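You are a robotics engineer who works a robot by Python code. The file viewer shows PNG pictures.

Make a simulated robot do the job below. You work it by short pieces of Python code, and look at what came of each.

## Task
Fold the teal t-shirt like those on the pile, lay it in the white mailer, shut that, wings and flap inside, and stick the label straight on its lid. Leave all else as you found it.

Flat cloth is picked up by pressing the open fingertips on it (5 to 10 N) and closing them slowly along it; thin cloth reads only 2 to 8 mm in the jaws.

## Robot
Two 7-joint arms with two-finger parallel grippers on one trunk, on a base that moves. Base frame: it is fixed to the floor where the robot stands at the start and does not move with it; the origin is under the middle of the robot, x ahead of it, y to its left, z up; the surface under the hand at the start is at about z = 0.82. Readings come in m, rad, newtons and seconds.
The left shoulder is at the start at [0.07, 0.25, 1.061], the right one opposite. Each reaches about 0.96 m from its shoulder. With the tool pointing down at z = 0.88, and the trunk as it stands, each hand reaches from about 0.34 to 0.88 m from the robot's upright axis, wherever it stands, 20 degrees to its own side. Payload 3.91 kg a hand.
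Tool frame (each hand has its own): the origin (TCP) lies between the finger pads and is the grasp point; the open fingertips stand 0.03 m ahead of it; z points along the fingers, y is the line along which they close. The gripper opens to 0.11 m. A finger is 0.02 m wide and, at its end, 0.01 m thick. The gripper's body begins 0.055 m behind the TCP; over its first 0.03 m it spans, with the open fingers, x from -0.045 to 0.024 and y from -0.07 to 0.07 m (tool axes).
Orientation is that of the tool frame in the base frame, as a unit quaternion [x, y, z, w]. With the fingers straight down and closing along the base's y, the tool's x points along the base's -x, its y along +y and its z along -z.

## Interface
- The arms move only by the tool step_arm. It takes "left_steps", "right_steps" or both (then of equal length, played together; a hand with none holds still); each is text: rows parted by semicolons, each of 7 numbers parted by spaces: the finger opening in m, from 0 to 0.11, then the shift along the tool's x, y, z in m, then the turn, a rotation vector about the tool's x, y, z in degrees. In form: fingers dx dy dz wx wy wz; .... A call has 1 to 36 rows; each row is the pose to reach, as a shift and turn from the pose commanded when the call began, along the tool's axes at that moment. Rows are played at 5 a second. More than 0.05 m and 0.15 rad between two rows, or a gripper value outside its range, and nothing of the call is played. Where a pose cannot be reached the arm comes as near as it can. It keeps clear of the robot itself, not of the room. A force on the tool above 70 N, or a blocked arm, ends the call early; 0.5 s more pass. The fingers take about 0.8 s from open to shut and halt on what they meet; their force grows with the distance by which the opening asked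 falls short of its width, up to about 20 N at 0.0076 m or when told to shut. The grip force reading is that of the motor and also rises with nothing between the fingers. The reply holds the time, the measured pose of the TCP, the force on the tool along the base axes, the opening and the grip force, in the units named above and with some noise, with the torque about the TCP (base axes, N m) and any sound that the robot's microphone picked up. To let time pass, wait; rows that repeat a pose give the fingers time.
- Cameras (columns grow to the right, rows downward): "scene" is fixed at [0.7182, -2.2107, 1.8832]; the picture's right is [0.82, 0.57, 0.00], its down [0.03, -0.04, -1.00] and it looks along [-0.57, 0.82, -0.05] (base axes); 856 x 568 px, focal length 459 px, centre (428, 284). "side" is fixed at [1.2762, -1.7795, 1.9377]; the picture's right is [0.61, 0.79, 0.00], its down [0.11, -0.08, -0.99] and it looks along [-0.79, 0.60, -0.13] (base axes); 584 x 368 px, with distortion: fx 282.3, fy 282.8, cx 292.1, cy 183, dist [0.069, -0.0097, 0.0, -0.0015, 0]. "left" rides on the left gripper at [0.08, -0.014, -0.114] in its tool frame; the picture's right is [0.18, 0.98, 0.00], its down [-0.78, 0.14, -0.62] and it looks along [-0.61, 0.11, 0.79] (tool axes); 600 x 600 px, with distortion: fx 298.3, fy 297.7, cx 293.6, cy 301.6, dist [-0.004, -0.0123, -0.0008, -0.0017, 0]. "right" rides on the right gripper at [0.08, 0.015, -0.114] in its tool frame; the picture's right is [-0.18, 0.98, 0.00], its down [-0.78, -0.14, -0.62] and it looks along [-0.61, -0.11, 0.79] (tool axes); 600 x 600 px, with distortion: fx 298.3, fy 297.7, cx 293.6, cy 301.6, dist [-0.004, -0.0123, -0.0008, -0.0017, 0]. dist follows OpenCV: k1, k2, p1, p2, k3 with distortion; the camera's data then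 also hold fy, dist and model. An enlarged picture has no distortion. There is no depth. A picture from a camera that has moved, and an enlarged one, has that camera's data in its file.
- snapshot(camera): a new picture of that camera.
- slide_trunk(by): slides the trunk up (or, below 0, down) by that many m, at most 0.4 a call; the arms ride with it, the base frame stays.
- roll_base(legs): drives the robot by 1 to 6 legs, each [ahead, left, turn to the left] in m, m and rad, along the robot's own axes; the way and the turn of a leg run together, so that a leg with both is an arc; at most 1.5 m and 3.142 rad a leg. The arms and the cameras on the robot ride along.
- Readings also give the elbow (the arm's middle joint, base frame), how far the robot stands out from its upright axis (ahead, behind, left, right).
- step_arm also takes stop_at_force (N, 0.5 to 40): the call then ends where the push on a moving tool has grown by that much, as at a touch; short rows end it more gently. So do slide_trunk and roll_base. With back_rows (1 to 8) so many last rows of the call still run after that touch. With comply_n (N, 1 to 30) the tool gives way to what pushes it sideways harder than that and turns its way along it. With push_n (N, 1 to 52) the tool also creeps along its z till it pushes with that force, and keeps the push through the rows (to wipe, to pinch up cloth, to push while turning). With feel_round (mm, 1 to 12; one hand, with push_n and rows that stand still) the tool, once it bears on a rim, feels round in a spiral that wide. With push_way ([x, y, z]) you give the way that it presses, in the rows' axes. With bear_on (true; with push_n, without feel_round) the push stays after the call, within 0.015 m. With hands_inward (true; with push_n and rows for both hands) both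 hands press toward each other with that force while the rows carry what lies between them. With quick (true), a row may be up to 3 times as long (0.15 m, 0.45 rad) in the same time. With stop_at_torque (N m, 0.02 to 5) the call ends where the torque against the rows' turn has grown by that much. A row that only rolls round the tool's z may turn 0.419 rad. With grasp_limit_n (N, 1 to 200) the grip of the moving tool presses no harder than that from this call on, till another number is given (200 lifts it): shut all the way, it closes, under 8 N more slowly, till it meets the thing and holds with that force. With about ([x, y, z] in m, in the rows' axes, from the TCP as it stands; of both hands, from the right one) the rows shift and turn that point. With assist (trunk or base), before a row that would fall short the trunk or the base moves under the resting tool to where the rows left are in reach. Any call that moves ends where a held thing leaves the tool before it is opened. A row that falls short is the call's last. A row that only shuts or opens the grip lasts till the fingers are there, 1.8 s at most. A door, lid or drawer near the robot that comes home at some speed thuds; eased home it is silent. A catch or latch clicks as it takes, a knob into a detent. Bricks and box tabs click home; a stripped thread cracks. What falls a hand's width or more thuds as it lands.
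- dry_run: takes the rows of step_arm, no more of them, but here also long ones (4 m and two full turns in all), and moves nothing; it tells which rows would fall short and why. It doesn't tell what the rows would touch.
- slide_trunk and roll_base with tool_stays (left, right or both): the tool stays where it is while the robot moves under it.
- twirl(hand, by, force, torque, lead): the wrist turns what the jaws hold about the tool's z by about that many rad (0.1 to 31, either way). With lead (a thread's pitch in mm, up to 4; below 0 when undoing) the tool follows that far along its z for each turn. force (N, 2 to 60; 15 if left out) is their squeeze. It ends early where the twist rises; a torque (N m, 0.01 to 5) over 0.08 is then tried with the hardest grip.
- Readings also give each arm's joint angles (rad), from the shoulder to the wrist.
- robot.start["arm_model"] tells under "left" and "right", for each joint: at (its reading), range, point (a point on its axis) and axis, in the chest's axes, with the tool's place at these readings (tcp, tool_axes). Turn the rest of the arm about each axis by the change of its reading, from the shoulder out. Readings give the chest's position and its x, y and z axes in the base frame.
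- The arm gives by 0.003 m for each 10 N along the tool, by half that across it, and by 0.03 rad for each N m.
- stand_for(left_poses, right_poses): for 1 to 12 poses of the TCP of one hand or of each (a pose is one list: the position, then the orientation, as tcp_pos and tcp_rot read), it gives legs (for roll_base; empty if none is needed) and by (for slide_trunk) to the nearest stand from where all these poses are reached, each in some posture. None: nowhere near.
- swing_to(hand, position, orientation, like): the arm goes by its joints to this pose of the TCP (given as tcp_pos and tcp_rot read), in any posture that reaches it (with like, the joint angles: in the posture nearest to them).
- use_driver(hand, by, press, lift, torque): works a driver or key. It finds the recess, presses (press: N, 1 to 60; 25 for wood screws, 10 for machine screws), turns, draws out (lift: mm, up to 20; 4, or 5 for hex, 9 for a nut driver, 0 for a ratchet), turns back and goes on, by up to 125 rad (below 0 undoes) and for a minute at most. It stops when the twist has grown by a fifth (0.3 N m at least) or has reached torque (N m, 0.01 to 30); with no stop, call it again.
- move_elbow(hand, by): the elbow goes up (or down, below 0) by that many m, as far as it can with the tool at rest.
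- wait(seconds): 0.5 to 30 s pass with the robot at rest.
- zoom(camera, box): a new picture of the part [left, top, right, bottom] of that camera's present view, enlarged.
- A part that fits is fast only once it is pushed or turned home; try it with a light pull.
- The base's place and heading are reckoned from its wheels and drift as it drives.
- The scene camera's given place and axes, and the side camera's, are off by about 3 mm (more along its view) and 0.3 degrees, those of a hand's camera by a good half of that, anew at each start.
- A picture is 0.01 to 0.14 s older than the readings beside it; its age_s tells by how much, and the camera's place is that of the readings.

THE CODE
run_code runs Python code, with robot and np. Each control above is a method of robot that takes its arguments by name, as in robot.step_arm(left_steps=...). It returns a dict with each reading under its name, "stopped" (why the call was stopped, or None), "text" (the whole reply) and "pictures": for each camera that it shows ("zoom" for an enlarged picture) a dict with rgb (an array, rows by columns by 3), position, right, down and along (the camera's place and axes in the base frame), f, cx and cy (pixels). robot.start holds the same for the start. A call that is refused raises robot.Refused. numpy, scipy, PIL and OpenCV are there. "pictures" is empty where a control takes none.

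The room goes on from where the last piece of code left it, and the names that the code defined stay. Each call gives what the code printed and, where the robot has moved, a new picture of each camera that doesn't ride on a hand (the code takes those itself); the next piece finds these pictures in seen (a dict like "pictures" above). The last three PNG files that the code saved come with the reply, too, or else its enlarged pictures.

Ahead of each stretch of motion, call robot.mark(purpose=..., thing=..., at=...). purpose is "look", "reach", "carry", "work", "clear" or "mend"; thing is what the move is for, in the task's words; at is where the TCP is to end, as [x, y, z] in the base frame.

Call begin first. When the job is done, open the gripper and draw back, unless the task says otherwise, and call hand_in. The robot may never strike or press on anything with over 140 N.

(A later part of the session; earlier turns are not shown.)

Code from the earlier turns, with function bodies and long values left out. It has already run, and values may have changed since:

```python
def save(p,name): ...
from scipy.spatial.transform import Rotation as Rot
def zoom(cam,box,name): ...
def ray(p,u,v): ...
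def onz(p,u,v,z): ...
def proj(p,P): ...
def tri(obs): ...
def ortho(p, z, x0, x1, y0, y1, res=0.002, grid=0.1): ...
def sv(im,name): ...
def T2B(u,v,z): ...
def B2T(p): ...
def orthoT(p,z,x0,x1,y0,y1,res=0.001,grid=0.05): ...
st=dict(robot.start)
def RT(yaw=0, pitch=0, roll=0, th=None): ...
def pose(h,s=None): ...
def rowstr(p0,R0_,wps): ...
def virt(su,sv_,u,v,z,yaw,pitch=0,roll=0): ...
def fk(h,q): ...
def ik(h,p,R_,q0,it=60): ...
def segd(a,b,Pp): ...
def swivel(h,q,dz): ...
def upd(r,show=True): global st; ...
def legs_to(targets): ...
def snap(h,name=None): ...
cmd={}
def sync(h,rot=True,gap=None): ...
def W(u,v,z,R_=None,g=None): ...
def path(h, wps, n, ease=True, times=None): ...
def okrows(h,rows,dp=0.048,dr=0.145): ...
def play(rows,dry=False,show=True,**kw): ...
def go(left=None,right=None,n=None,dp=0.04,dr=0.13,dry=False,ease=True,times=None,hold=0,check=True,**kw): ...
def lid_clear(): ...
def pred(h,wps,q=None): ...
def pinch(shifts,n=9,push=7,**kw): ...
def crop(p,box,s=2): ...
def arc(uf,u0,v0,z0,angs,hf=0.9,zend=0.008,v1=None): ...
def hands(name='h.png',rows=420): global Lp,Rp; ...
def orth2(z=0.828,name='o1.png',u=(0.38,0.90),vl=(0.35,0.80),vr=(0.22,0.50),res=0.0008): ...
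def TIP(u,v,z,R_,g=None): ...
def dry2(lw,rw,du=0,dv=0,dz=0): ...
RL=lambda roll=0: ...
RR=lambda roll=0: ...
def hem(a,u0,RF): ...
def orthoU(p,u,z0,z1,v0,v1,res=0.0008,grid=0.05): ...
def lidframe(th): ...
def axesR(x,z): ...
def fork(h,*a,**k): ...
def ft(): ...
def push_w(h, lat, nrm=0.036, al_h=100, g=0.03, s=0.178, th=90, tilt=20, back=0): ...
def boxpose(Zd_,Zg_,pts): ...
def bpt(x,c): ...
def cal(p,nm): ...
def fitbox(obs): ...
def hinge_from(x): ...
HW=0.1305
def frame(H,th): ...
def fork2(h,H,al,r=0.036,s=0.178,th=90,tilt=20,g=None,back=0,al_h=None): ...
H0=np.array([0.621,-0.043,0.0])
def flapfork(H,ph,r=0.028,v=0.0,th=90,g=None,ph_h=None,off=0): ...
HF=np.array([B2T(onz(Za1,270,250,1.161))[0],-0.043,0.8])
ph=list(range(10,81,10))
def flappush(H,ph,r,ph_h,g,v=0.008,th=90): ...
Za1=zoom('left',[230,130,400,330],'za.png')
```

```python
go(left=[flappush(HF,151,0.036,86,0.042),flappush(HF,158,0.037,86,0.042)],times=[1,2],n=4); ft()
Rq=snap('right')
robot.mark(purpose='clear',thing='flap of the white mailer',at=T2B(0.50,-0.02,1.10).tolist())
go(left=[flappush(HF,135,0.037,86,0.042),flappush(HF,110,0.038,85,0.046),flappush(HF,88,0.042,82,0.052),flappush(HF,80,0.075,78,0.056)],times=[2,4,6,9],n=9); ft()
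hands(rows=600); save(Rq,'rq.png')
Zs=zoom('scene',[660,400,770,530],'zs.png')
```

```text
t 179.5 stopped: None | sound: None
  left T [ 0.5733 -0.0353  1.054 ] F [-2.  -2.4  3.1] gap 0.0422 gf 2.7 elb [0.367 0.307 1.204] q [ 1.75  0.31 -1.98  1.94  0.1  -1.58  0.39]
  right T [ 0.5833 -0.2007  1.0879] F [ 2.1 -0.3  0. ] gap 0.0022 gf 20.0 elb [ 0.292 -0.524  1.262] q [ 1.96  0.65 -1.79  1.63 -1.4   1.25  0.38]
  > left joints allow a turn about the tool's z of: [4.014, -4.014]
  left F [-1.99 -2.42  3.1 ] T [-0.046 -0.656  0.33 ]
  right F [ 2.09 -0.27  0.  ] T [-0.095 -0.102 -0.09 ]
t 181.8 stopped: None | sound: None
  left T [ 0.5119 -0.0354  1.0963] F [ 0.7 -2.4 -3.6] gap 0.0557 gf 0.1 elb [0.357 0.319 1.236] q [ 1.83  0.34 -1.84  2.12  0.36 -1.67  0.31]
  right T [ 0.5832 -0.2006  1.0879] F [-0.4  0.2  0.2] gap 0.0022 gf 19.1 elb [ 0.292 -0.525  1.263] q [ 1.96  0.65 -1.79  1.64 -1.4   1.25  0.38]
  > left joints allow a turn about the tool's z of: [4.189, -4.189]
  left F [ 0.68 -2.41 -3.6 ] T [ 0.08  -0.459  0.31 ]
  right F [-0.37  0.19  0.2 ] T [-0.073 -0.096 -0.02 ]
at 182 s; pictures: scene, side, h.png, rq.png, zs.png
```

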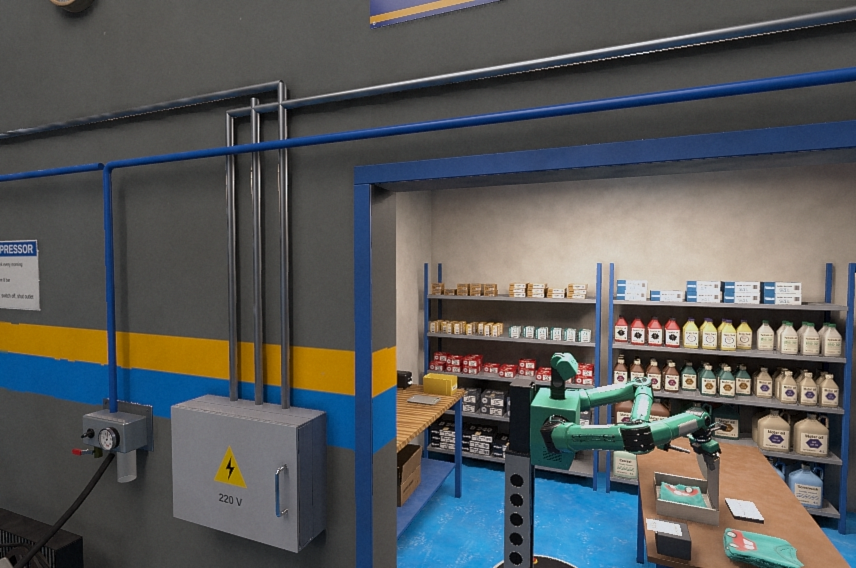

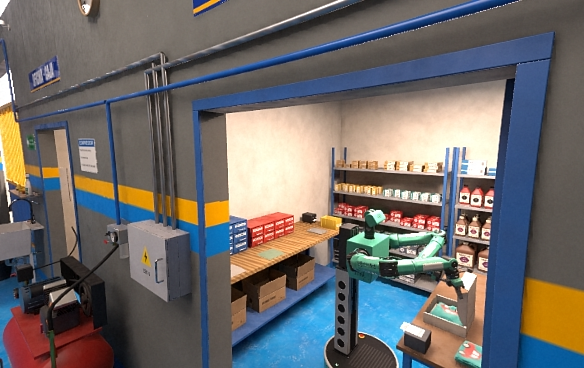

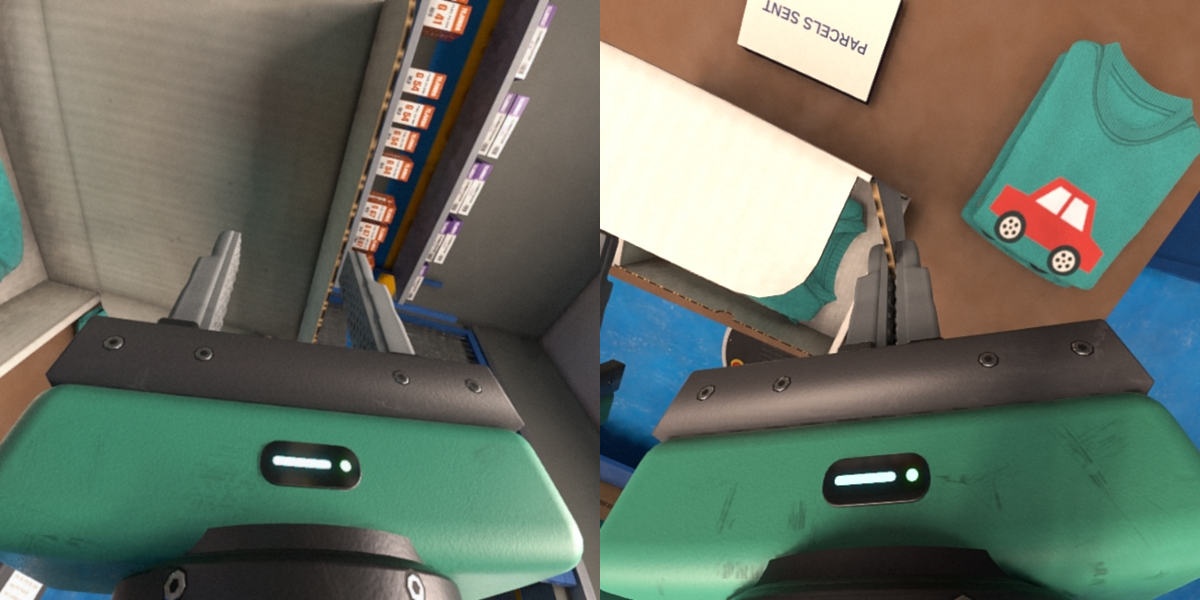

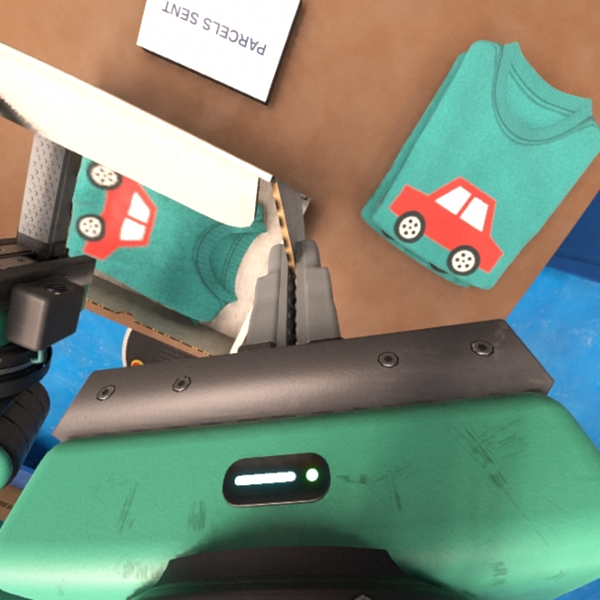

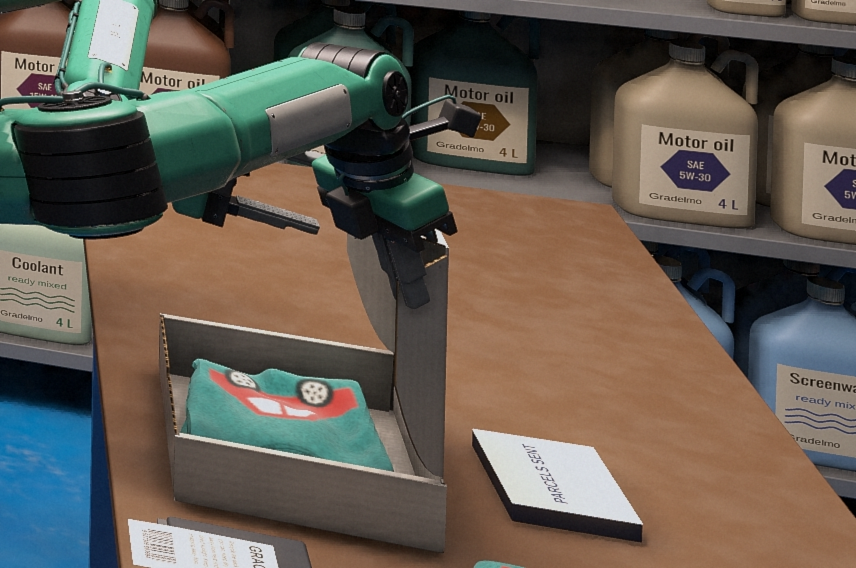

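```python
Zd2=zoom('scene',[640,440,783,535],'zd.png');Zg2=zoom('side',[400,295,497,356],'zg.png')
print('R crease',B2T(onz(Rp,273,180,1.103)),'lid edge',B2T(onz(Rp,0,41,1.105)),B2T(onz(Rp,268,173,1.105)),'BR',B2T(onz(Rp,309,199,0.884)),'FL',B2T(onz(Rp,9,272,0.884)))
def pushtip(h,H,lat,nrm=0.036,s=0.185,th=90,g=0.0,roll=45):
    sg=1 if h=='left' else -1; o,es,en,l,f=frame(H,th)
    R_=Rot.from_euler('z',H[2],degrees=True)*RT(-90,roll=-sg*roll)
    p=o+sg*(HW+lat+0.01*np.cos(np.radians(roll)))*l+s*es+nrm*en-np.array([0,0,0.01*np.sin(np.radians(roll))])
    return TIP(*p,R_,g)
HC=np.array([0.626,-0.044,-1.8])
w={h:[pushtip(h,HC,0.045,0.03),pushtip(h,HC,-0.005),pushtip(h,HC,-0.007,th=55),pushtip(h,HC,-0.009,th=20)] for h in('left','right')}
print(dry2([TIP(0.52,0.10,1.10,RT(-90,pitch=35,roll=-25),0.02)]+w['left'],w['right']))
pred('left',[TIP(0.52,0.10,1.10,RT(-90,pitch=35,roll=-25),0.02)]+w['left']);pred('right',w['right'])
```

```text
R crease [ 0.622  -0.1757  1.103 ] lid edge [ 0.626  -0.0709  1.105 ] [ 0.6234 -0.1734  1.105 ] BR [ 0.6228 -0.1879  0.884 ] FL [0.3946 0.1134 0.884 ]
Traceback (most recent call last):
  File "code76", line 11, in <module>
    print(dry2([TIP(0.52,0.10,1.10,RT(-90,pitch=35,roll=-25),0.02)]+w['left'],w['right']))
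          ~~~~^^^^^^^^^^^^^^^^^^^^^^^^^^^^^^^^^^^^^^^^^^^^^^^^^^^^^^^^^^^^^^^^^^^^^^^^^^^
  File "code37", line 6, in dry2
    return robot.dry_run(**a)['text']
           ~~~~~~~~~~~~~^^^^^
Refused: give rows for one hand, or as many for the one as for the other
at 182 s; pictures: zd.png, zg.png
```

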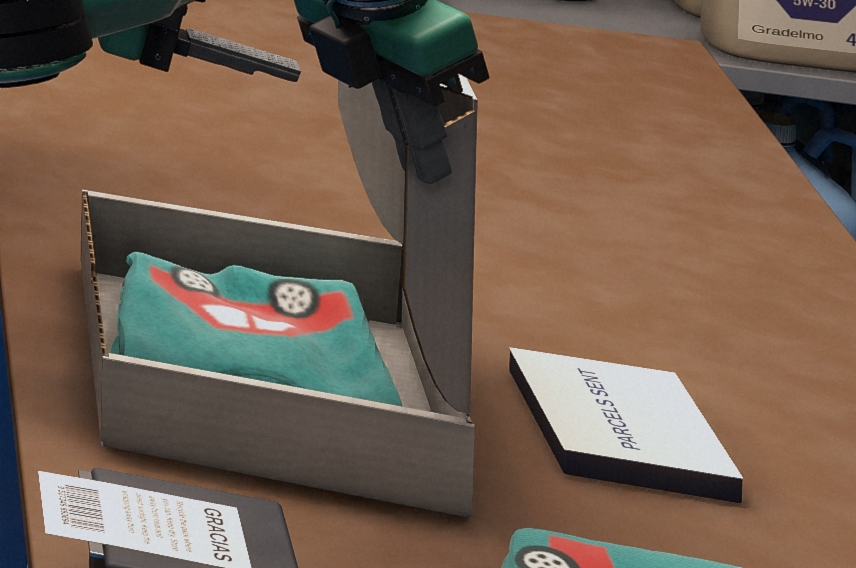

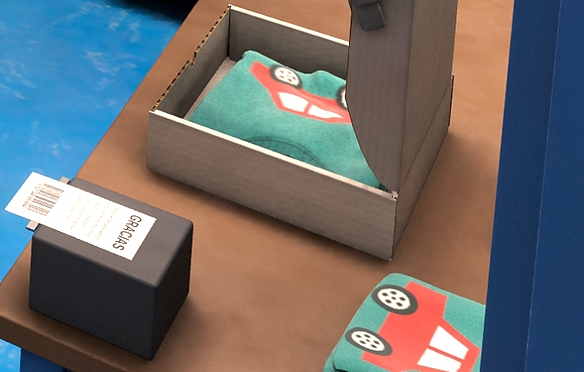

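```python
XB=fitbox([(cal(Zd2,'scene'),dict(FRt=(103,355),BRt=(473,422),FLt=(84,190),BLt=(402,243),BRb=(470,516),FRb=(102,444))),(cal(Zg2,'side'),dict(FRt=(149,111),BRt=(395,197),FLt=(230,5),FRb=(146,167),BRb=(390,261)))])
print(hinge_from(XB))
HC=np.array([0.6255,-0.044,-1.6])
w={h:[pushtip(h,HC,0.045,0.03),pushtip(h,HC,-0.005),pushtip(h,HC,-0.007,th=55),pushtip(h,HC,-0.009,th=20)] for h in('left','right')}
lw=[TIP(0.52,0.10,1.10,RT(-90,pitch=35,roll=-25),0.02)]+w['left']; rw=[fork2('right',H0,58,back=0.05,g=0.014)]+w['right']
print(dry2(lw,rw))
pred('left',lw);pred('right',rw)
```

```text
box [ 0.5154 -0.0401 -1.4805] res 3.9
[ 0.6259 -0.043  -1.4805]
every row is in reach
left [0.5028 0.1104 1.1223] [ 1.86  0.92 -1.57  2.08  1.38 -1.1  -0.17] e 0.0001 elb [0.234 0.508 1.217] lid 0.271
left [0.6012 0.1605 1.0811] [ 1.62  0.78 -1.45  1.34  2.25 -1.33 -1.08] e 0.0001 elb [0.283 0.47  1.159] lid 0.199
left [0.5938 0.1107 1.0811] [ 1.63  0.73 -1.47  1.39  2.23 -1.25 -0.99] e 0.0000 elb [0.297 0.454 1.162] lid 0.167
left [0.4942 0.1115 1.027 ] [ 1.56  0.93 -1.51  1.79  2.15 -1.07 -0.88] e 0.0000 elb [0.24  0.512 1.141] lid 0.177
left [0.4436 0.1109 0.9256] [ 1.41  1.01 -1.59  1.94  2.03 -0.88 -0.91] e 0.0000 elb [0.214 0.529 1.106] lid 0.200
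right [ 0.5673 -0.2071  1.1352] [ 2.03  0.67 -1.77  1.64 -1.35  1.32  0.4 ] e 0.0000 elb [ 0.282 -0.53   1.281] lid 0.202
right [ 0.5898 -0.2469  1.0811] [ 1.63  0.81 -1.48  1.42 -0.91  1.25 -0.99] e 0.0000 elb [ 0.275 -0.575  1.161] lid 0.186
right [ 0.5852 -0.1967  1.0811] [ 1.64  0.75 -1.49  1.46 -0.94  1.18 -0.91] e 0.0000 elb [ 0.292 -0.556  1.165] lid 0.153
right [ 0.4857 -0.1919  1.027 ] [ 1.59  0.93 -1.54  1.85 -1.03  1.   -0.77] e 0.0000 elb [ 0.241 -0.607  1.146] lid 0.176
right [ 0.4352 -0.1885  0.9256] [ 1.45  0.99 -1.64  1.99 -1.18  0.8  -0.78] e 0.0000 elb [ 0.22  -0.623  1.11 ] lid 0.209
at 182 s; pictures: scene, side
```

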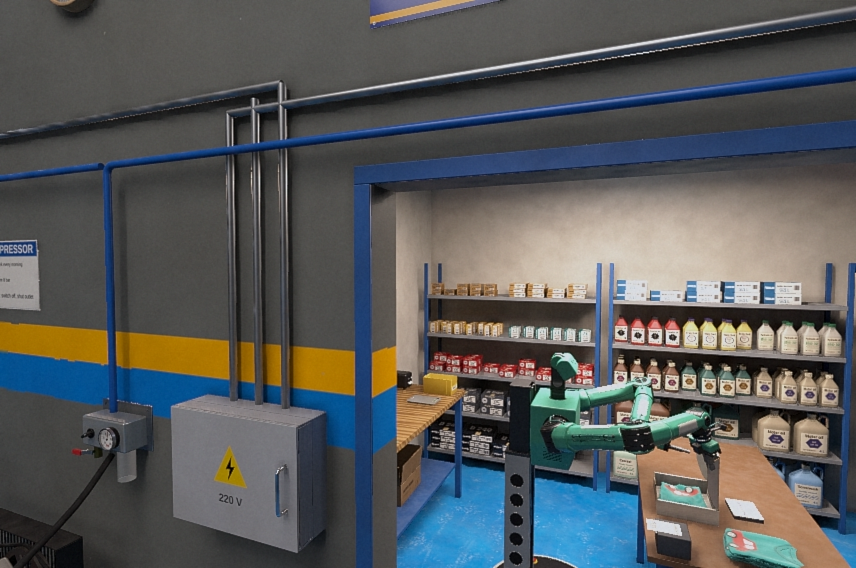

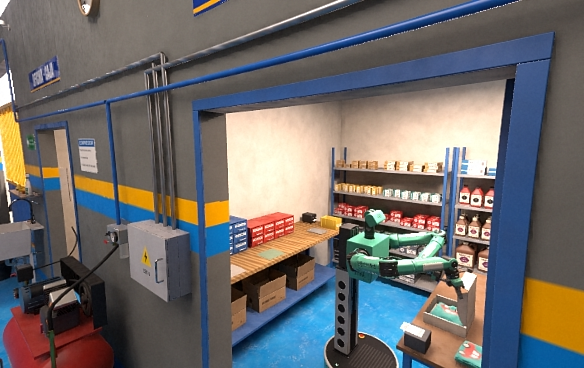

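```python
robot.mark(purpose='reach',thing='wings of the white mailer (outer faces)',at=T2B(0.59,-0.247,1.081).tolist())
pr=pushtip('right',HC,0.058,0.032,s=0.232,roll=30); pr=(pr[0],RT(-112,roll=26,pitch=8),0.004)
go(left=[TIP(0.53,0.0,1.095,RT(-90,pitch=68,roll=-6),0.045),TIP(0.52,0.10,1.10,RT(-90,pitch=38,roll=-24),0.02),TIP(0.555,0.16,1.08,RT(-91,pitch=12,roll=-40),0.0),pushtip('left',HC,0.047,0.03)],
   right=[fork2('right',H0,58,g=0.014),fork2('right',H0,59,back=0.048,g=0.015),pr,pushtip('right',HC,0.04,0.032)],times=[3,7,11,15],n=15,ease=False); ft()
F0={h:B2T(st[h+'_force']) for h in('left','right')}
hands(rows=600)
```

```text
t 186.1 stopped: None | sound: None
  left T [0.6029 0.1637 1.0809] F [-0.9  0.2 -1.4] gap 0.0 gf 14.3 elb [0.281 0.473 1.154] q [ 1.6   0.79 -1.42  1.34  2.23 -1.34 -1.07]
  right T [ 0.5884 -0.243   1.0804] F [-0.4 -0.3  0.1] gap 0.0 gf 15.8 elb [ 0.271 -0.577  1.159] q [ 1.62  0.83 -1.45  1.45 -0.92  1.24 -0.97]
  > left joints allow a turn about the tool's z of: [1.92, -4.363]
  > right joints allow a turn about the tool's z of: [4.538, -2.094]
  left F [-0.88  0.2  -1.4 ] T [-0.153 -0.088  0.08 ]
  right F [-0.38 -0.32  0.1 ] T [ 0.003 -0.031 -0.05 ]
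at 186 s; pictures: scene, side, h.png
```

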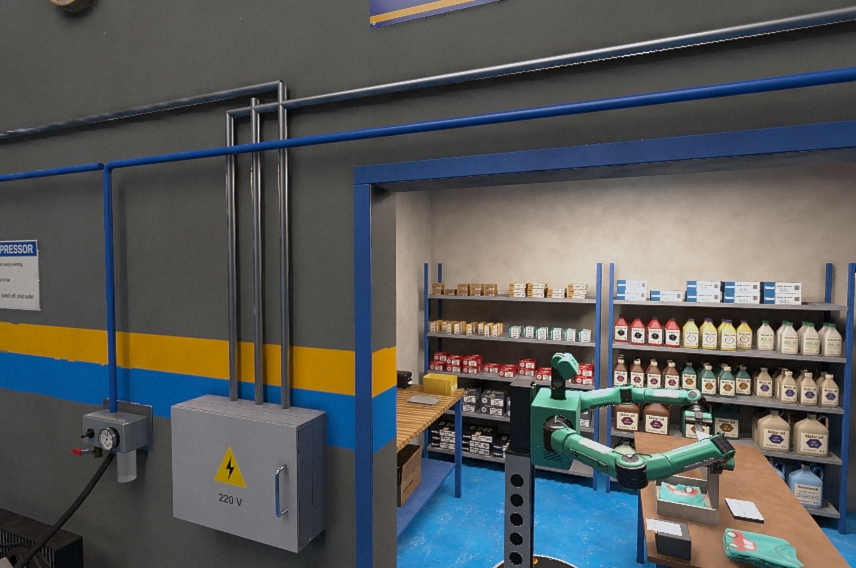

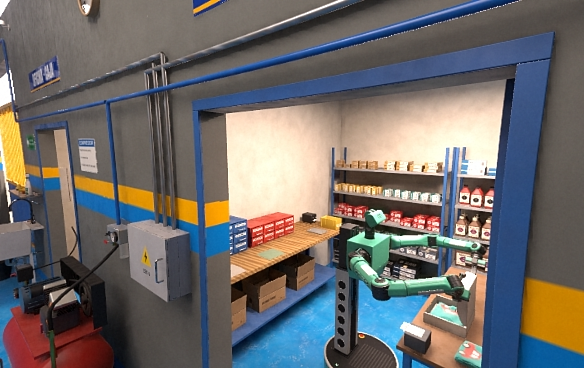

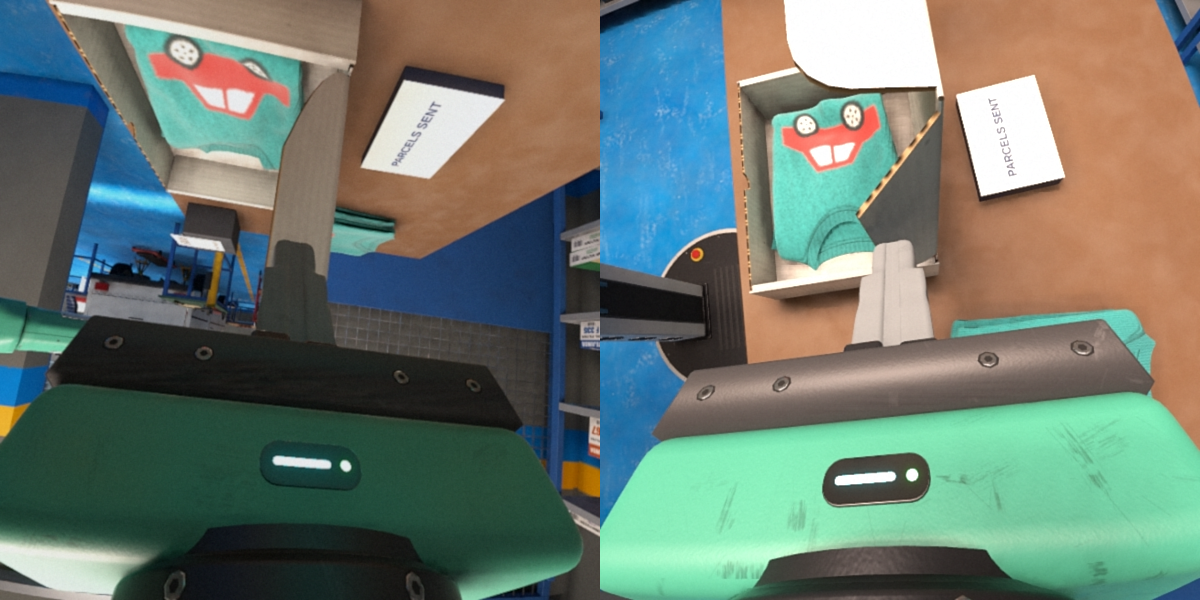

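```python
c=B2T(onz(Rp,339,112,1.10));k=B2T(onz(Rp,258,216,1.08)); print('R',c,k,np.linalg.norm((k-c)[:2]),np.degrees(np.arctan2(-(k-c)[0],-(k-c)[1])))
print('R box',B2T(onz(Rp,151,293,0.884)),B2T(onz(Rp,339,265,0.884)),B2T(onz(Rp,138,81,0.884)))
print('L box',B2T(onz(Lp,356,62,0.884)),B2T(onz(Lp,167,191,0.884)))
# left wing's outer edge (vertical line): plane through camera
for px in[(281,170),(274,235)]: 
    o_,d_=ray(Lp,*px); o_=B2T(o_);d_=B2T(d_); 
    for vv in(0.115,0.12,0.125): print(px,o_+d_*(vv-o_[1])/d_[1])
for px in[(343,150),(332,260)]:
    o_,d_=ray(Lp,*px); o_=B2T(o_);d_=B2T(d_); print('crease',o_+d_*(0.088-o_[1])/d_[1])
```

```text
R [ 0.621  -0.1756  1.1   ] [ 0.5766 -0.2045  1.08  ] 0.052947270602916964 56.928160468541314
R box [ 0.3979 -0.1824  0.884 ] [ 0.6242 -0.19    0.884 ] [0.4061 0.1099 0.884 ]
L box [0.634  0.0972 0.884 ] [ 0.3956 -0.1937  0.884 ]
(281, 170) [0.5883 0.115  0.9952]
(281, 170) [0.5884 0.12   0.9982]
(281, 170) [0.5885 0.125  1.0011]
(274, 235) [0.5896 0.115  1.04  ]
(274, 235) [0.5897 0.12   1.0417]
(274, 235) [0.5898 0.125  1.0435]
crease [0.6329 0.088  0.954 ]
crease [0.6339 0.088  1.0427]
at 186 s; pictures: none, as the robot has not moved
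```

```python
HC=np.array([0.6265,-0.044,-2.0])
robot.mark(purpose='work',thing='wings and lid of the white mailer (wings in, lid down)',at=T2B(0.435,-0.188,0.93).tolist())
def ft0():
    for h in('left','right'): print(' ',h,'dF',(B2T(st[h+'_force'])-F0[h]).round(2))
go(left=[pushtip('left',HC,0.036,0.038,0.188),pushtip('left',HC,0.016,0.040,0.188),pushtip('left',HC,-0.008,0.040,0.188)],
   right=[pushtip('right',HC,0.032,0.038,0.188),pushtip('right',HC,0.015,0.040,0.188),pushtip('right',HC,-0.007,0.040,0.188)],times=[2,5,8],n=8); ft0()
hands(rows=600)
Zs=zoom('scene',[640,420,783,535],'zs.png')
```

```text
t 188.1 stopped: None | sound: None
  left T [0.5924 0.1101 1.0845] F [-1.2  2.1 -1. ] gap 0.0 gf 14.2 elb [0.295 0.458 1.162] q [ 1.62  0.74 -1.44  1.41  2.21 -1.26 -0.98]
  right T [ 0.5815 -0.1952  1.0836] F [-0.  -1.8 -0.4] gap 0.0 gf 14.9 elb [ 0.286 -0.56   1.167] q [ 1.64  0.77 -1.48  1.5  -0.96  1.17 -0.87]
  > left joints allow a turn about the tool's z of: [2.094, -4.363]
  > right joints allow a turn about the tool's z of: [4.538, -2.269]
  left dF [-0.28  1.91  0.4 ]
  right dF [ 0.37 -1.52 -0.5 ]
at 188 s; pictures: scene, side, h.png, zs.png
```

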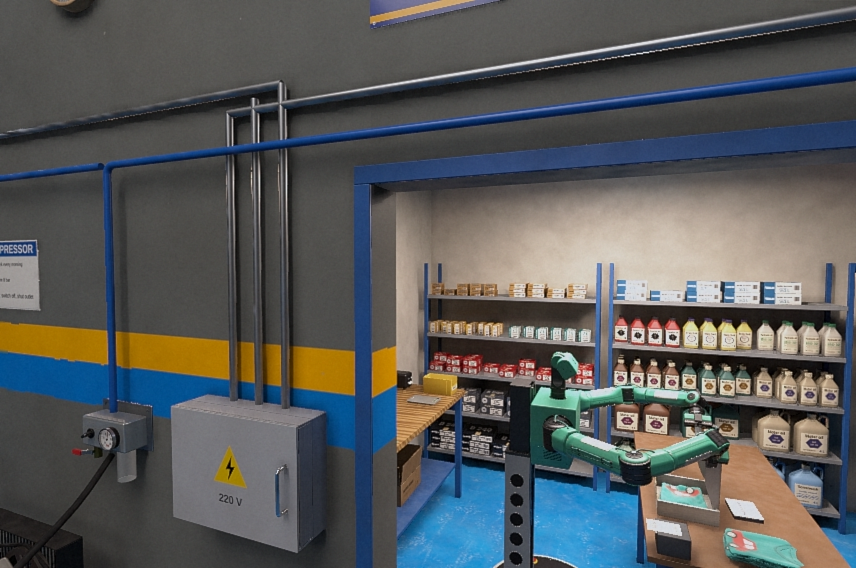

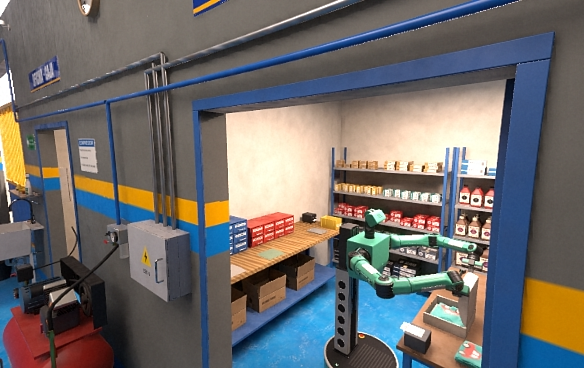

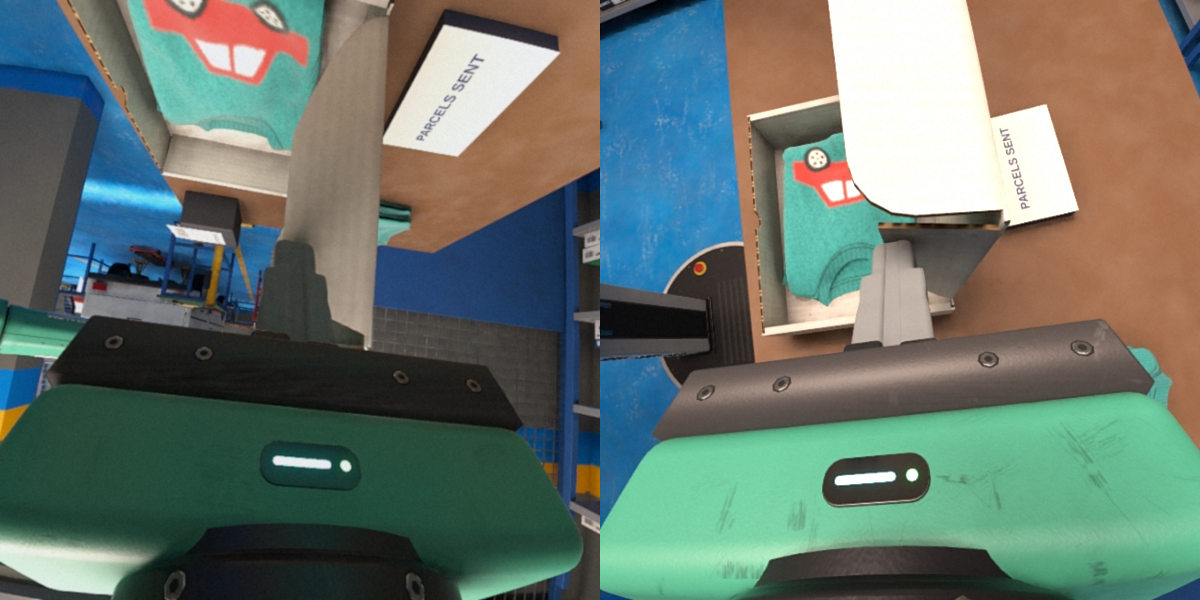

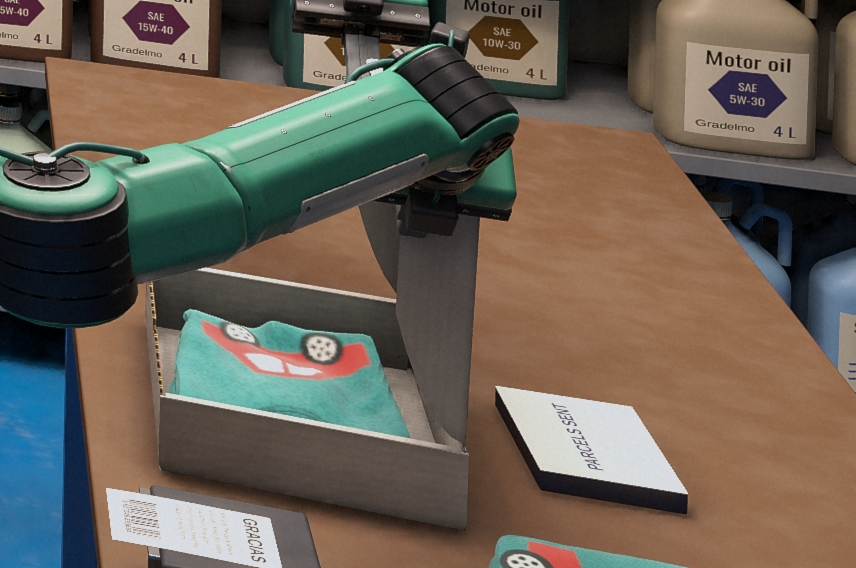

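```python
c=B2T(onz(Rp,404,228,1.10));k=B2T(onz(Rp,279,226,1.08)); print('R',c,k,np.linalg.norm((k-c)[:2]),np.degrees(np.arctan2(-(k-c)[0],-(k-c)[1])))
print('R box',B2T(onz(Rp,163,335,0.884)),B2T(onz(Rp,355,309,0.884)),B2T(onz(Rp,148,115,0.884)))
o_,d_=ray(Lp,372,340); o_=B2T(o_);d_=B2T(d_); print('L crease',o_+d_*(0.089-o_[1])/d_[1])
o_,d_=ray(Lp,285,220); o_=B2T(o_);d_=B2T(d_); print('L edge',o_+d_*(0.078-o_[1])/d_[1])
def pushend(h,H,lat,th,w=0.037,s=0.188,roll=45,g=0.0):
    p,R_,g=pushtip(h,H,lat,w,s,th,g,roll); o,es,en,l,f=frame(H,th)
    return (p-T2B(*(0.01*f)),R_,g)
for h in('left','right'): print(B2T(cmd[h][0]),B2T(pushend(h,HC,-0.008,92.2,w=0.037)[0]))
```

```text
R [ 0.631  -0.1826  1.1   ] [ 0.5793 -0.1629  1.08  ] 0.05524926303274203 110.8806546545746
R box [ 0.3991 -0.1863  0.884 ] [ 0.6259 -0.1955  0.884 ] [0.4109 0.105  0.884 ]
L crease [0.6399 0.089  1.1033]
L edge [0.5849 0.078  1.0394]
[0.5918 0.1081 1.0841] [0.592  0.1081 1.0854]
[ 0.5812 -0.1943  1.0841] [ 0.5815 -0.1933  1.0854]
at 188 s; pictures: none, as the robot has not moved
```

```python
ths=[86,78,70,62,55]
go(left=[pushend('left',HC,-0.008-0.007*min(1,(92-t)/22),t) for t in ths],right=[pushend('right',HC,-0.007-0.001*min(1,(92-t)/22),t) for t in ths],times=[92-t for t in ths],n=10); ft0()
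hands(rows=600)
Zs=zoom('scene',[640,420,783,535],'zs.png')
Zg2=zoom('side',[400,280,497,356],'zg.png')
```

```text
t 191.1 stopped: None | sound: None
  left T [0.4847 0.1056 1.0284] F [-0.9  0.1 -1.2] gap 0.0 gf 14.0 elb [0.238 0.514 1.139] q [ 1.55  0.94 -1.48  1.83  2.13 -1.07 -0.85]
  right T [ 0.4731 -0.19    1.0287] F [-0.  -0.2  0.3] gap 0.0 gf 15.6 elb [ 0.231 -0.612  1.149] q [ 1.6   0.96 -1.54  1.91 -1.05  0.98 -0.73]
  > left joints allow a turn about the tool's z of: [2.269, -4.363]
  > right joints allow a turn about the tool's z of: [4.363, -2.269]
  left dF [-0.02 -0.1   0.2 ]
  right dF [0.34 0.13 0.2 ]
at 191 s; pictures: scene, side, h.png, zs.png, zg.png
```

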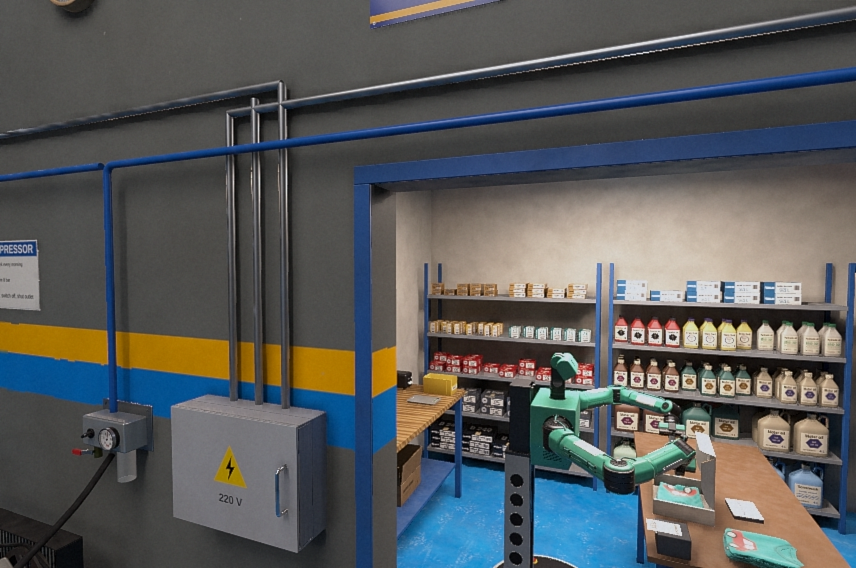

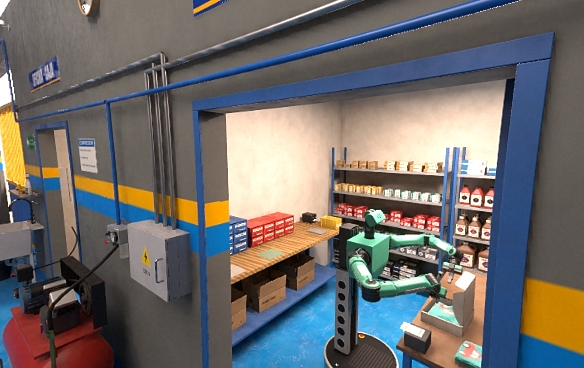

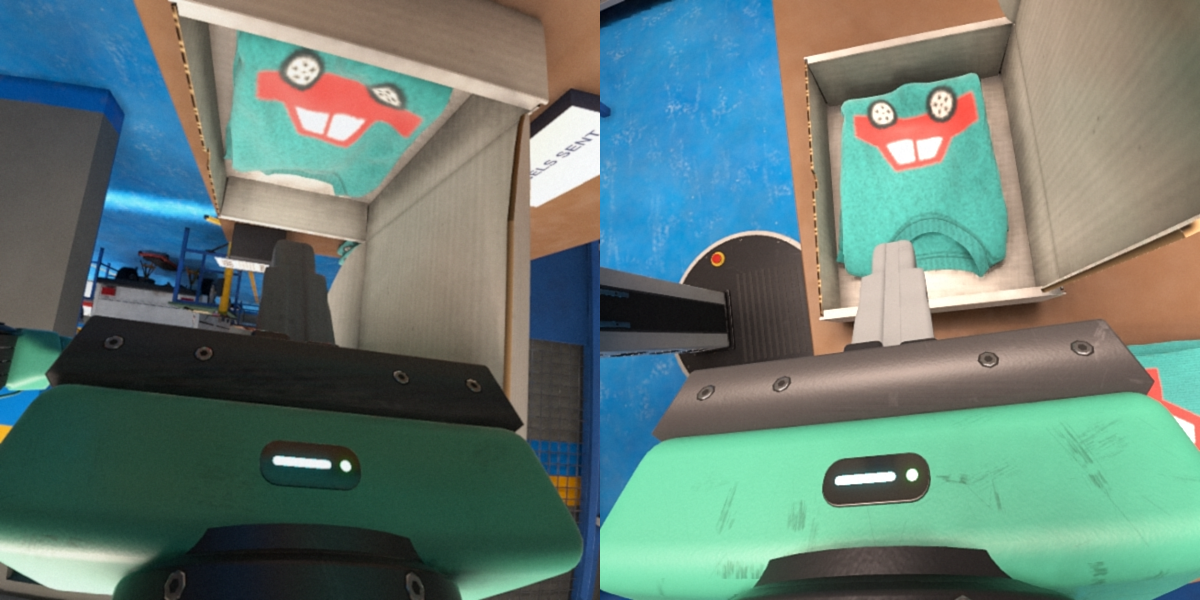

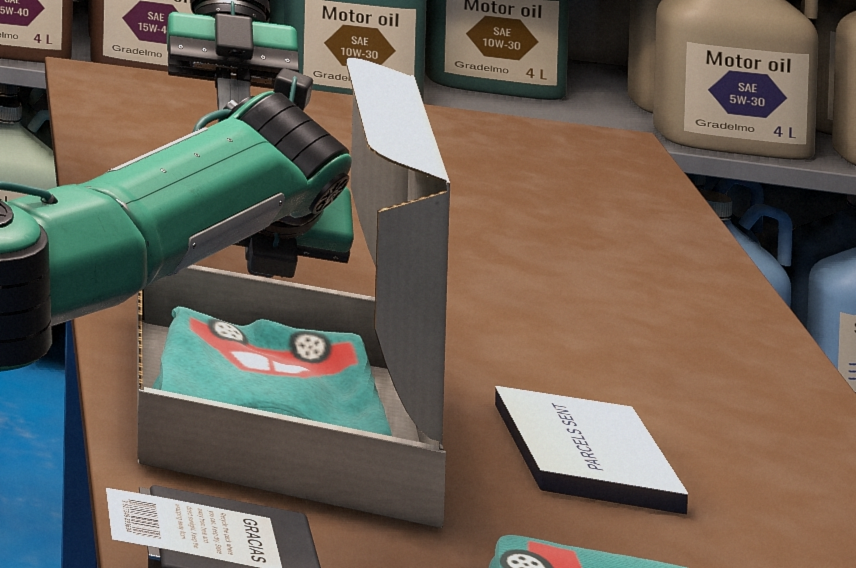

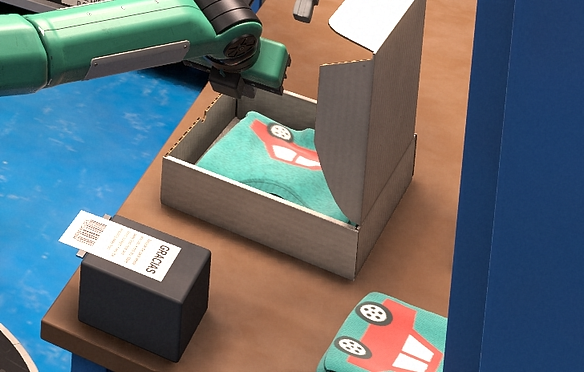

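```python
Zd2=zoom('scene',[640,440,783,535],'zd.png');Zg2=zoom('side',[400,295,497,356],'zg.png')
print('R box FR',B2T(onz(Rp,221,320,0.884)),'BR',B2T(onz(Rp,467,293,0.884)),'FL',B2T(onz(Rp,205,58,0.884)))
print('L box FL',B2T(onz(Lp,171,0,0.884)),'BL',B2T(onz(Lp,548,103,0.884)),'FR',B2T(onz(Lp,219,219,0.884)))
def clamp(h,H,al,th=90,g=0.0,back=0,tilt=35,**k): return fork2(h,H,al,r=0.038,s=0.172,th=th,tilt=tilt,g=g,back=back,**k)
HC=np.array([0.608,-0.048,-2.5])
for du,dz in[(0,0),(0,-0.12),(-0.06,-0.12),(-0.1,-0.15)]:
    w={h:[clamp(h,HC,57,back=0.05,g=0.024),clamp(h,HC,57),clamp(h,HC,96),clamp(h,HC,96,70),clamp(h,HC,96,47),clamp(h,HC,96,24),clamp(h,HC,96,24,back=0.06)] for h in('left','right')}
    print(du,dz,dry2(w['left'],None,du,0,dz)[:200])
    off=T2B(du,0,dz)
    for h in w: pred(h,[(p-off,R_,g) for p,R_,g in w[h]])
```

```text
R box FR [ 0.3837 -0.1822  0.884 ] BR [ 0.6124 -0.1972  0.884 ] FL [0.4046 0.1084 0.884 ]
L box FL [0.4024 0.1028 0.884 ] BL [0.6335 0.0877 0.884 ] FR [ 0.3798 -0.2028  0.884 ]
0 0 every row is in reach
left [0.5454 0.1311 1.1195] [ 1.93  0.87 -1.68  1.87  1.6  -1.1   0.43] e 0.0000 elb [0.243 0.495 1.236] lid 0.235
left [0.5687 0.1144 1.0786] [ 1.86  0.81 -1.71  1.82  1.53 -1.03  0.45] e 0.0000 elb [0.264 0.479 1.223] lid 0.192
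left [0.5586 0.079  1.0786] [ 1.94  0.6  -1.79  1.87  1.26 -1.33  1.38] e 0.0000 elb [0.305 0.412 1.262] lid 0.187
left [0.4947 0.0818 1.0479] [ 1.91  0.66 -1.9   2.23  0.74 -1.4   1.8 ] e 0.0000 elb [0.295 0.435 1.245] lid 0.284
left [0.4394 0.0842 0.9883] [ 1.71  0.59 -2.13  2.41  0.02 -1.74  2.11] e 0.0000 elb [0.325 0.412 1.18 ] lid 0.347
left [0.4117 0.0854 0.9118] [ 1.34  0.54 -2.25  2.23 -0.72 -1.99  2.08] e 0.0002 elb [0.325 0.394 1.049] lid 0.358
left [0.3528 0.0844 0.9005] [ 1.09  0.6  -2.12  2.3  -0.97 -1.99  1.87] e 0.0002 elb [0.281 0.416 0.976] lid 0.410
right [ 0.53   -0.221   1.1195] [ 1.98  0.86 -1.72  1.94 -1.6   1.11  0.6 ] e 0.0000 elb [ 0.239 -0.589  1.248] lid 0.246
right [ 0.5547 -0.2064  1.0786] [ 1.91  0.81 -1.76  1.89 -1.67  1.04  0.62] e 0.0000 elb [ 0.261 -0.574  1.234] lid 0.203
right [ 0.5477 -0.1702  1.0786] [ 1.97  0.57 -1.82  1.89 -1.87  1.37  1.5 ] e 0.0000 elb [ 0.307 -0.498  1.273] lid 0.196
right [ 0.4838 -0.1674  1.0479] [ 1.96  0.59 -1.94  2.23 -2.35  1.48  1.93] e 0.0000 elb [ 0.307 -0.503  1.265] lid 0.294
right [ 0.4285 -0.165   0.9883] [ 1.94  0.31 -2.34  2.39 -2.84  1.84  2.47] e 0.0002 elb [ 0.35  -0.407  1.268] lid 0.330
right [ 0.4008 -0.1638  0.9118] [ 1.77 -0.16 -2.55  2.25 -2.84  1.99  2.98] e 0.1552 elb [ 0.375 -0.222  1.202] lid 0.258
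right [ 0.3422 -0.1576  0.9005] [ 1.66 -0.31 -2.55  2.35 -2.71  1.99  2.98] e 0.2297 elb [ 0.363 -0.164  1.158] lid 0.260
0 -0.12 left hand would fall short: row 7 (row 7: joint 4, 6 at its end (1 is at the shoulder); short by 0.016 m and 0.0 rad; the last pose is in reach with the trunk moved by 0.05 m; with assist the robot lo
left [0.5454 0.1311 1.2395] [ 2.09  0.8  -1.6   1.72  1.78 -1.27  0.35] e 0.0001 elb [0.241 0.475 1.286] lid 0.310
left [0.5687 0.1144 1.1986] [ 2.02  0.76 -1.64  1.7   1.72 -1.2   0.36] e 0.0000 elb [0.259 0.464 1.274] lid 0.260
left [0.5586 0.079  1.1986] [ 2.15  0.57 -1.77  1.74  1.5  -1.39  1.24] e 0.0000 elb [0.279 0.4   1.33 ] lid 0.257
left [0.4947 0.0818 1.1679] [ 2.19  0.67 -1.85  2.16  1.06 -1.35  1.66] e 0.0000 elb [0.255 0.435 1.327] lid 0.305
left [0.4394 0.0842 1.1083] [ 2.06  0.62 -2.04  2.47  0.39 -1.64  2.08] e 0.0000 elb [0.286 0.421 1.292] lid 0.369
left [0.4117 0.0854 1.0318] [ 1.6   0.58 -2.16  2.44 -0.49 -1.99  2.  ] e 0.0022 elb [0.33  0.407 1.14 ] lid 0.358
left [0.3528 0.0844 1.0205] [ 1.21  0.64 -1.92  2.49 -0.81 -1.99  1.65] e 0.0203 elb [0.293 0.428 1.019] lid 0.400
right [ 0.53   -0.221   1.2395] [ 2.14  0.8  -1.65  1.78 -1.39  1.27  0.5 ] e 0.0000 elb [ 0.234 -0.571  1.298] lid 0.318
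right [ 0.5547 -0.2064  1.1986] [ 2.08  0.76 -1.68  1.76 -1.46  1.19  0.51] e 0.0000 elb [ 0.252 -0.56   1.285] lid 0.269
right [ 0.5477 -0.1702  1.1986] [ 2.19  0.54 -1.81  1.76 -1.63  1.42  1.35] e 0.0000 elb [ 0.277 -0.486  1.343] lid 0.263
right [ 0.4838 -0.1674  1.1679] [ 2.24  0.59 -1.9   2.16 -2.04  1.42  1.78] e 0.0000 elb [ 0.258 -0.506  1.349] lid 0.314
right [ 0.4285 -0.165   1.1083] [ 2.14  0.47 -2.09  2.45 -2.61  1.74  2.23] e 0.0001 elb [ 0.298 -0.464  1.33 ] lid 0.372
right [ 0.4008 -0.1638  1.0318] [ 2.13 -0.14 -2.55  2.43 -2.68  1.99  2.98] e 0.0740 elb [ 0.329 -0.23   1.338] lid 0.340
right [ 0.3422 -0.1576  1.0205] [ 2.06 -0.29 -2.55  2.49 -2.51  1.99  2.98] e 0.1324 elb [ 0.33  -0.173  1.305] lid 0.325
-0.06 -0.12 every row is in reach
left [0.6054 0.1311 1.2395] [ 2.05  0.71 -1.62  1.51  1.79 -1.25  0.23] e 0.0000 elb [0.268 0.447 1.288] lid 0.282
left [0.6287 0.1144 1.1986] [ 1.99  0.67 -1.65  1.49  1.75 -1.18  0.23] e 0.0000 elb [0.285 0.434 1.273] lid 0.233
left [0.6186 0.079  1.1986] [ 2.12  0.49 -1.81  1.54  1.51 -1.33  1.12] e 0.0000 elb [0.296 0.374 1.328] lid 0.220
left [0.5547 0.0818 1.1679] [ 2.17  0.62 -1.91  1.99  1.05 -1.25  1.58] e 0.0000 elb [0.267 0.42  1.326] lid 0.250
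left [0.4994 0.0842 1.1083] [ 2.04  0.63 -2.05  2.31  0.36 -1.49  2.02] e 0.0000 elb [0.287 0.424 1.285] lid 0.310
left [0.4717 0.0854 1.0318] [ 1.79  0.5  -2.3   2.29 -0.31 -1.89  2.23] e 0.0000 elb [0.338 0.382 1.207] lid 0.321
left [0.4128 0.0844 1.0205] [ 1.56  0.58 -2.16  2.42 -0.52 -1.99  2.  ] e 0.0009 elb [0.33  0.407 1.129] lid 0.357
right [ 0.59   -0.221   1.2395] [ 2.1   0.71 -1.67  1.58 -1.38  1.24  0.38] e 0.0000 elb [ 0.259 -0.545  1.299] lid 0.287
right [ 0.6147 -0.2064  1.1986] [ 2.04  0.68 -1.7   1.56 -1.43  1.17  0.38] e 0.0000 elb [ 0.277 -0.532  1.285] lid 0.238
right [ 0.6077 -0.1702  1.1986] [ 2.16  0.47 -1.85  1.57 -1.63  1.36  1.23] e 0.0000 elb [ 0.294 -0.462  1.338] lid 0.226
right [ 0.5438 -0.1674  1.1679] [ 2.22  0.56 -1.95  2.   -2.06  1.31  1.69] e 0.0000 elb [ 0.27  -0.493  1.345] lid 0.259
right [ 0.4885 -0.165   1.1083] [ 2.12  0.5  -2.11  2.3  -2.67  1.6   2.16] e 0.0000 elb [ 0.299 -0.474  1.32 ] lid 0.319
right [ 0.4608 -0.1638  1.0318] [ 2.1   0.02 -2.55  2.28 -2.84  1.99  2.82] e 0.0293 elb [ 0.34  -0.296  1.329] lid 0.320
right [ 0.4022 -0.1576  1.0205] [ 2.1  -0.16 -2.55  2.4  -2.68  1.99  2.98] e 0.0783 elb [ 0.334 -0.222  1.326] lid 0.332
-0.1 -0.15 every row is in reach
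left [0.6454 0.1311 1.2695] [ 2.06  0.61 -1.62  1.3   1.84 -1.29  0.12] e 0.0000 elb [0.286 0.415 1.301] lid 0.296
left [0.6687 0.1144 1.2286] [ 2.    0.57 -1.64  1.28  1.8  -1.22  0.12] e 0.0000 elb [0.302 0.402 1.285] lid 0.248
left [0.6586 0.079  1.2286] [ 2.13  0.41 -1.83  1.35  1.57 -1.32  0.99] e 0.0000 elb [0.304 0.346 1.337] lid 0.231
left [0.5947 0.0818 1.1979] [ 2.2   0.58 -1.93  1.84  1.12 -1.17  1.48] e 0.0000 elb [0.269 0.404 1.341] lid 0.232
left [0.5394 0.0842 1.1383] [ 2.1   0.62 -2.05  2.19  0.43 -1.37  1.97] e 0.0000 elb [0.279 0.422 1.304] lid 0.270
left [0.5117 0.0854 1.0618] [ 1.86  0.53 -2.26  2.22 -0.24 -1.75  2.22] e 0.0000 elb [0.327 0.392 1.229] lid 0.297
left [0.4528 0.0844 1.0505] [ 1.82  0.51 -2.28  2.36 -0.29 -1.93  2.2 ] e 0.0001 elb [0.335 0.385 1.216] lid 0.334
right [ 0.63   -0.221   1.2695] [ 2.11  0.62 -1.67  1.38 -1.34  1.27  0.26] e 0.0000 elb [ 0.277 -0.515  1.311] lid 0.298
right [ 0.6547 -0.2064  1.2286] [ 2.04  0.59 -1.69  1.36 -1.37  1.2   0.27] e 0.0000 elb [ 0.294 -0.503  1.296] lid 0.249
right [ 0.6477 -0.1702  1.2286] [ 2.17  0.4  -1.86  1.37 -1.57  1.35  1.1 ] e 0.0000 elb [ 0.301 -0.435  1.347] lid 0.234
right [ 0.5838 -0.1674  1.1979] [ 2.25  0.52 -1.97  1.85 -2.    1.24  1.59] e 0.0000 elb [ 0.269 -0.479  1.359] lid 0.240
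right [ 0.5285 -0.165   1.1383] [ 2.18  0.5  -2.12  2.19 -2.62  1.47  2.09] e 0.0000 elb [ 0.287 -0.476  1.337] lid 0.279
right [ 0.5008 -0.1638  1.0618] [ 2.18  0.07 -2.55  2.22 -2.84  1.86  2.76] e 0.0213 elb [ 0.325 -0.316  1.355] lid 0.310
right [ 0.4422 -0.1576  1.0505] [ 2.15  0.   -2.55  2.34 -2.82  1.99  2.83] e 0.0262 elb [ 0.331 -0.288  1.346] lid 0.333
at 191 s; pictures: scene, side, zd.png, zg.png
```

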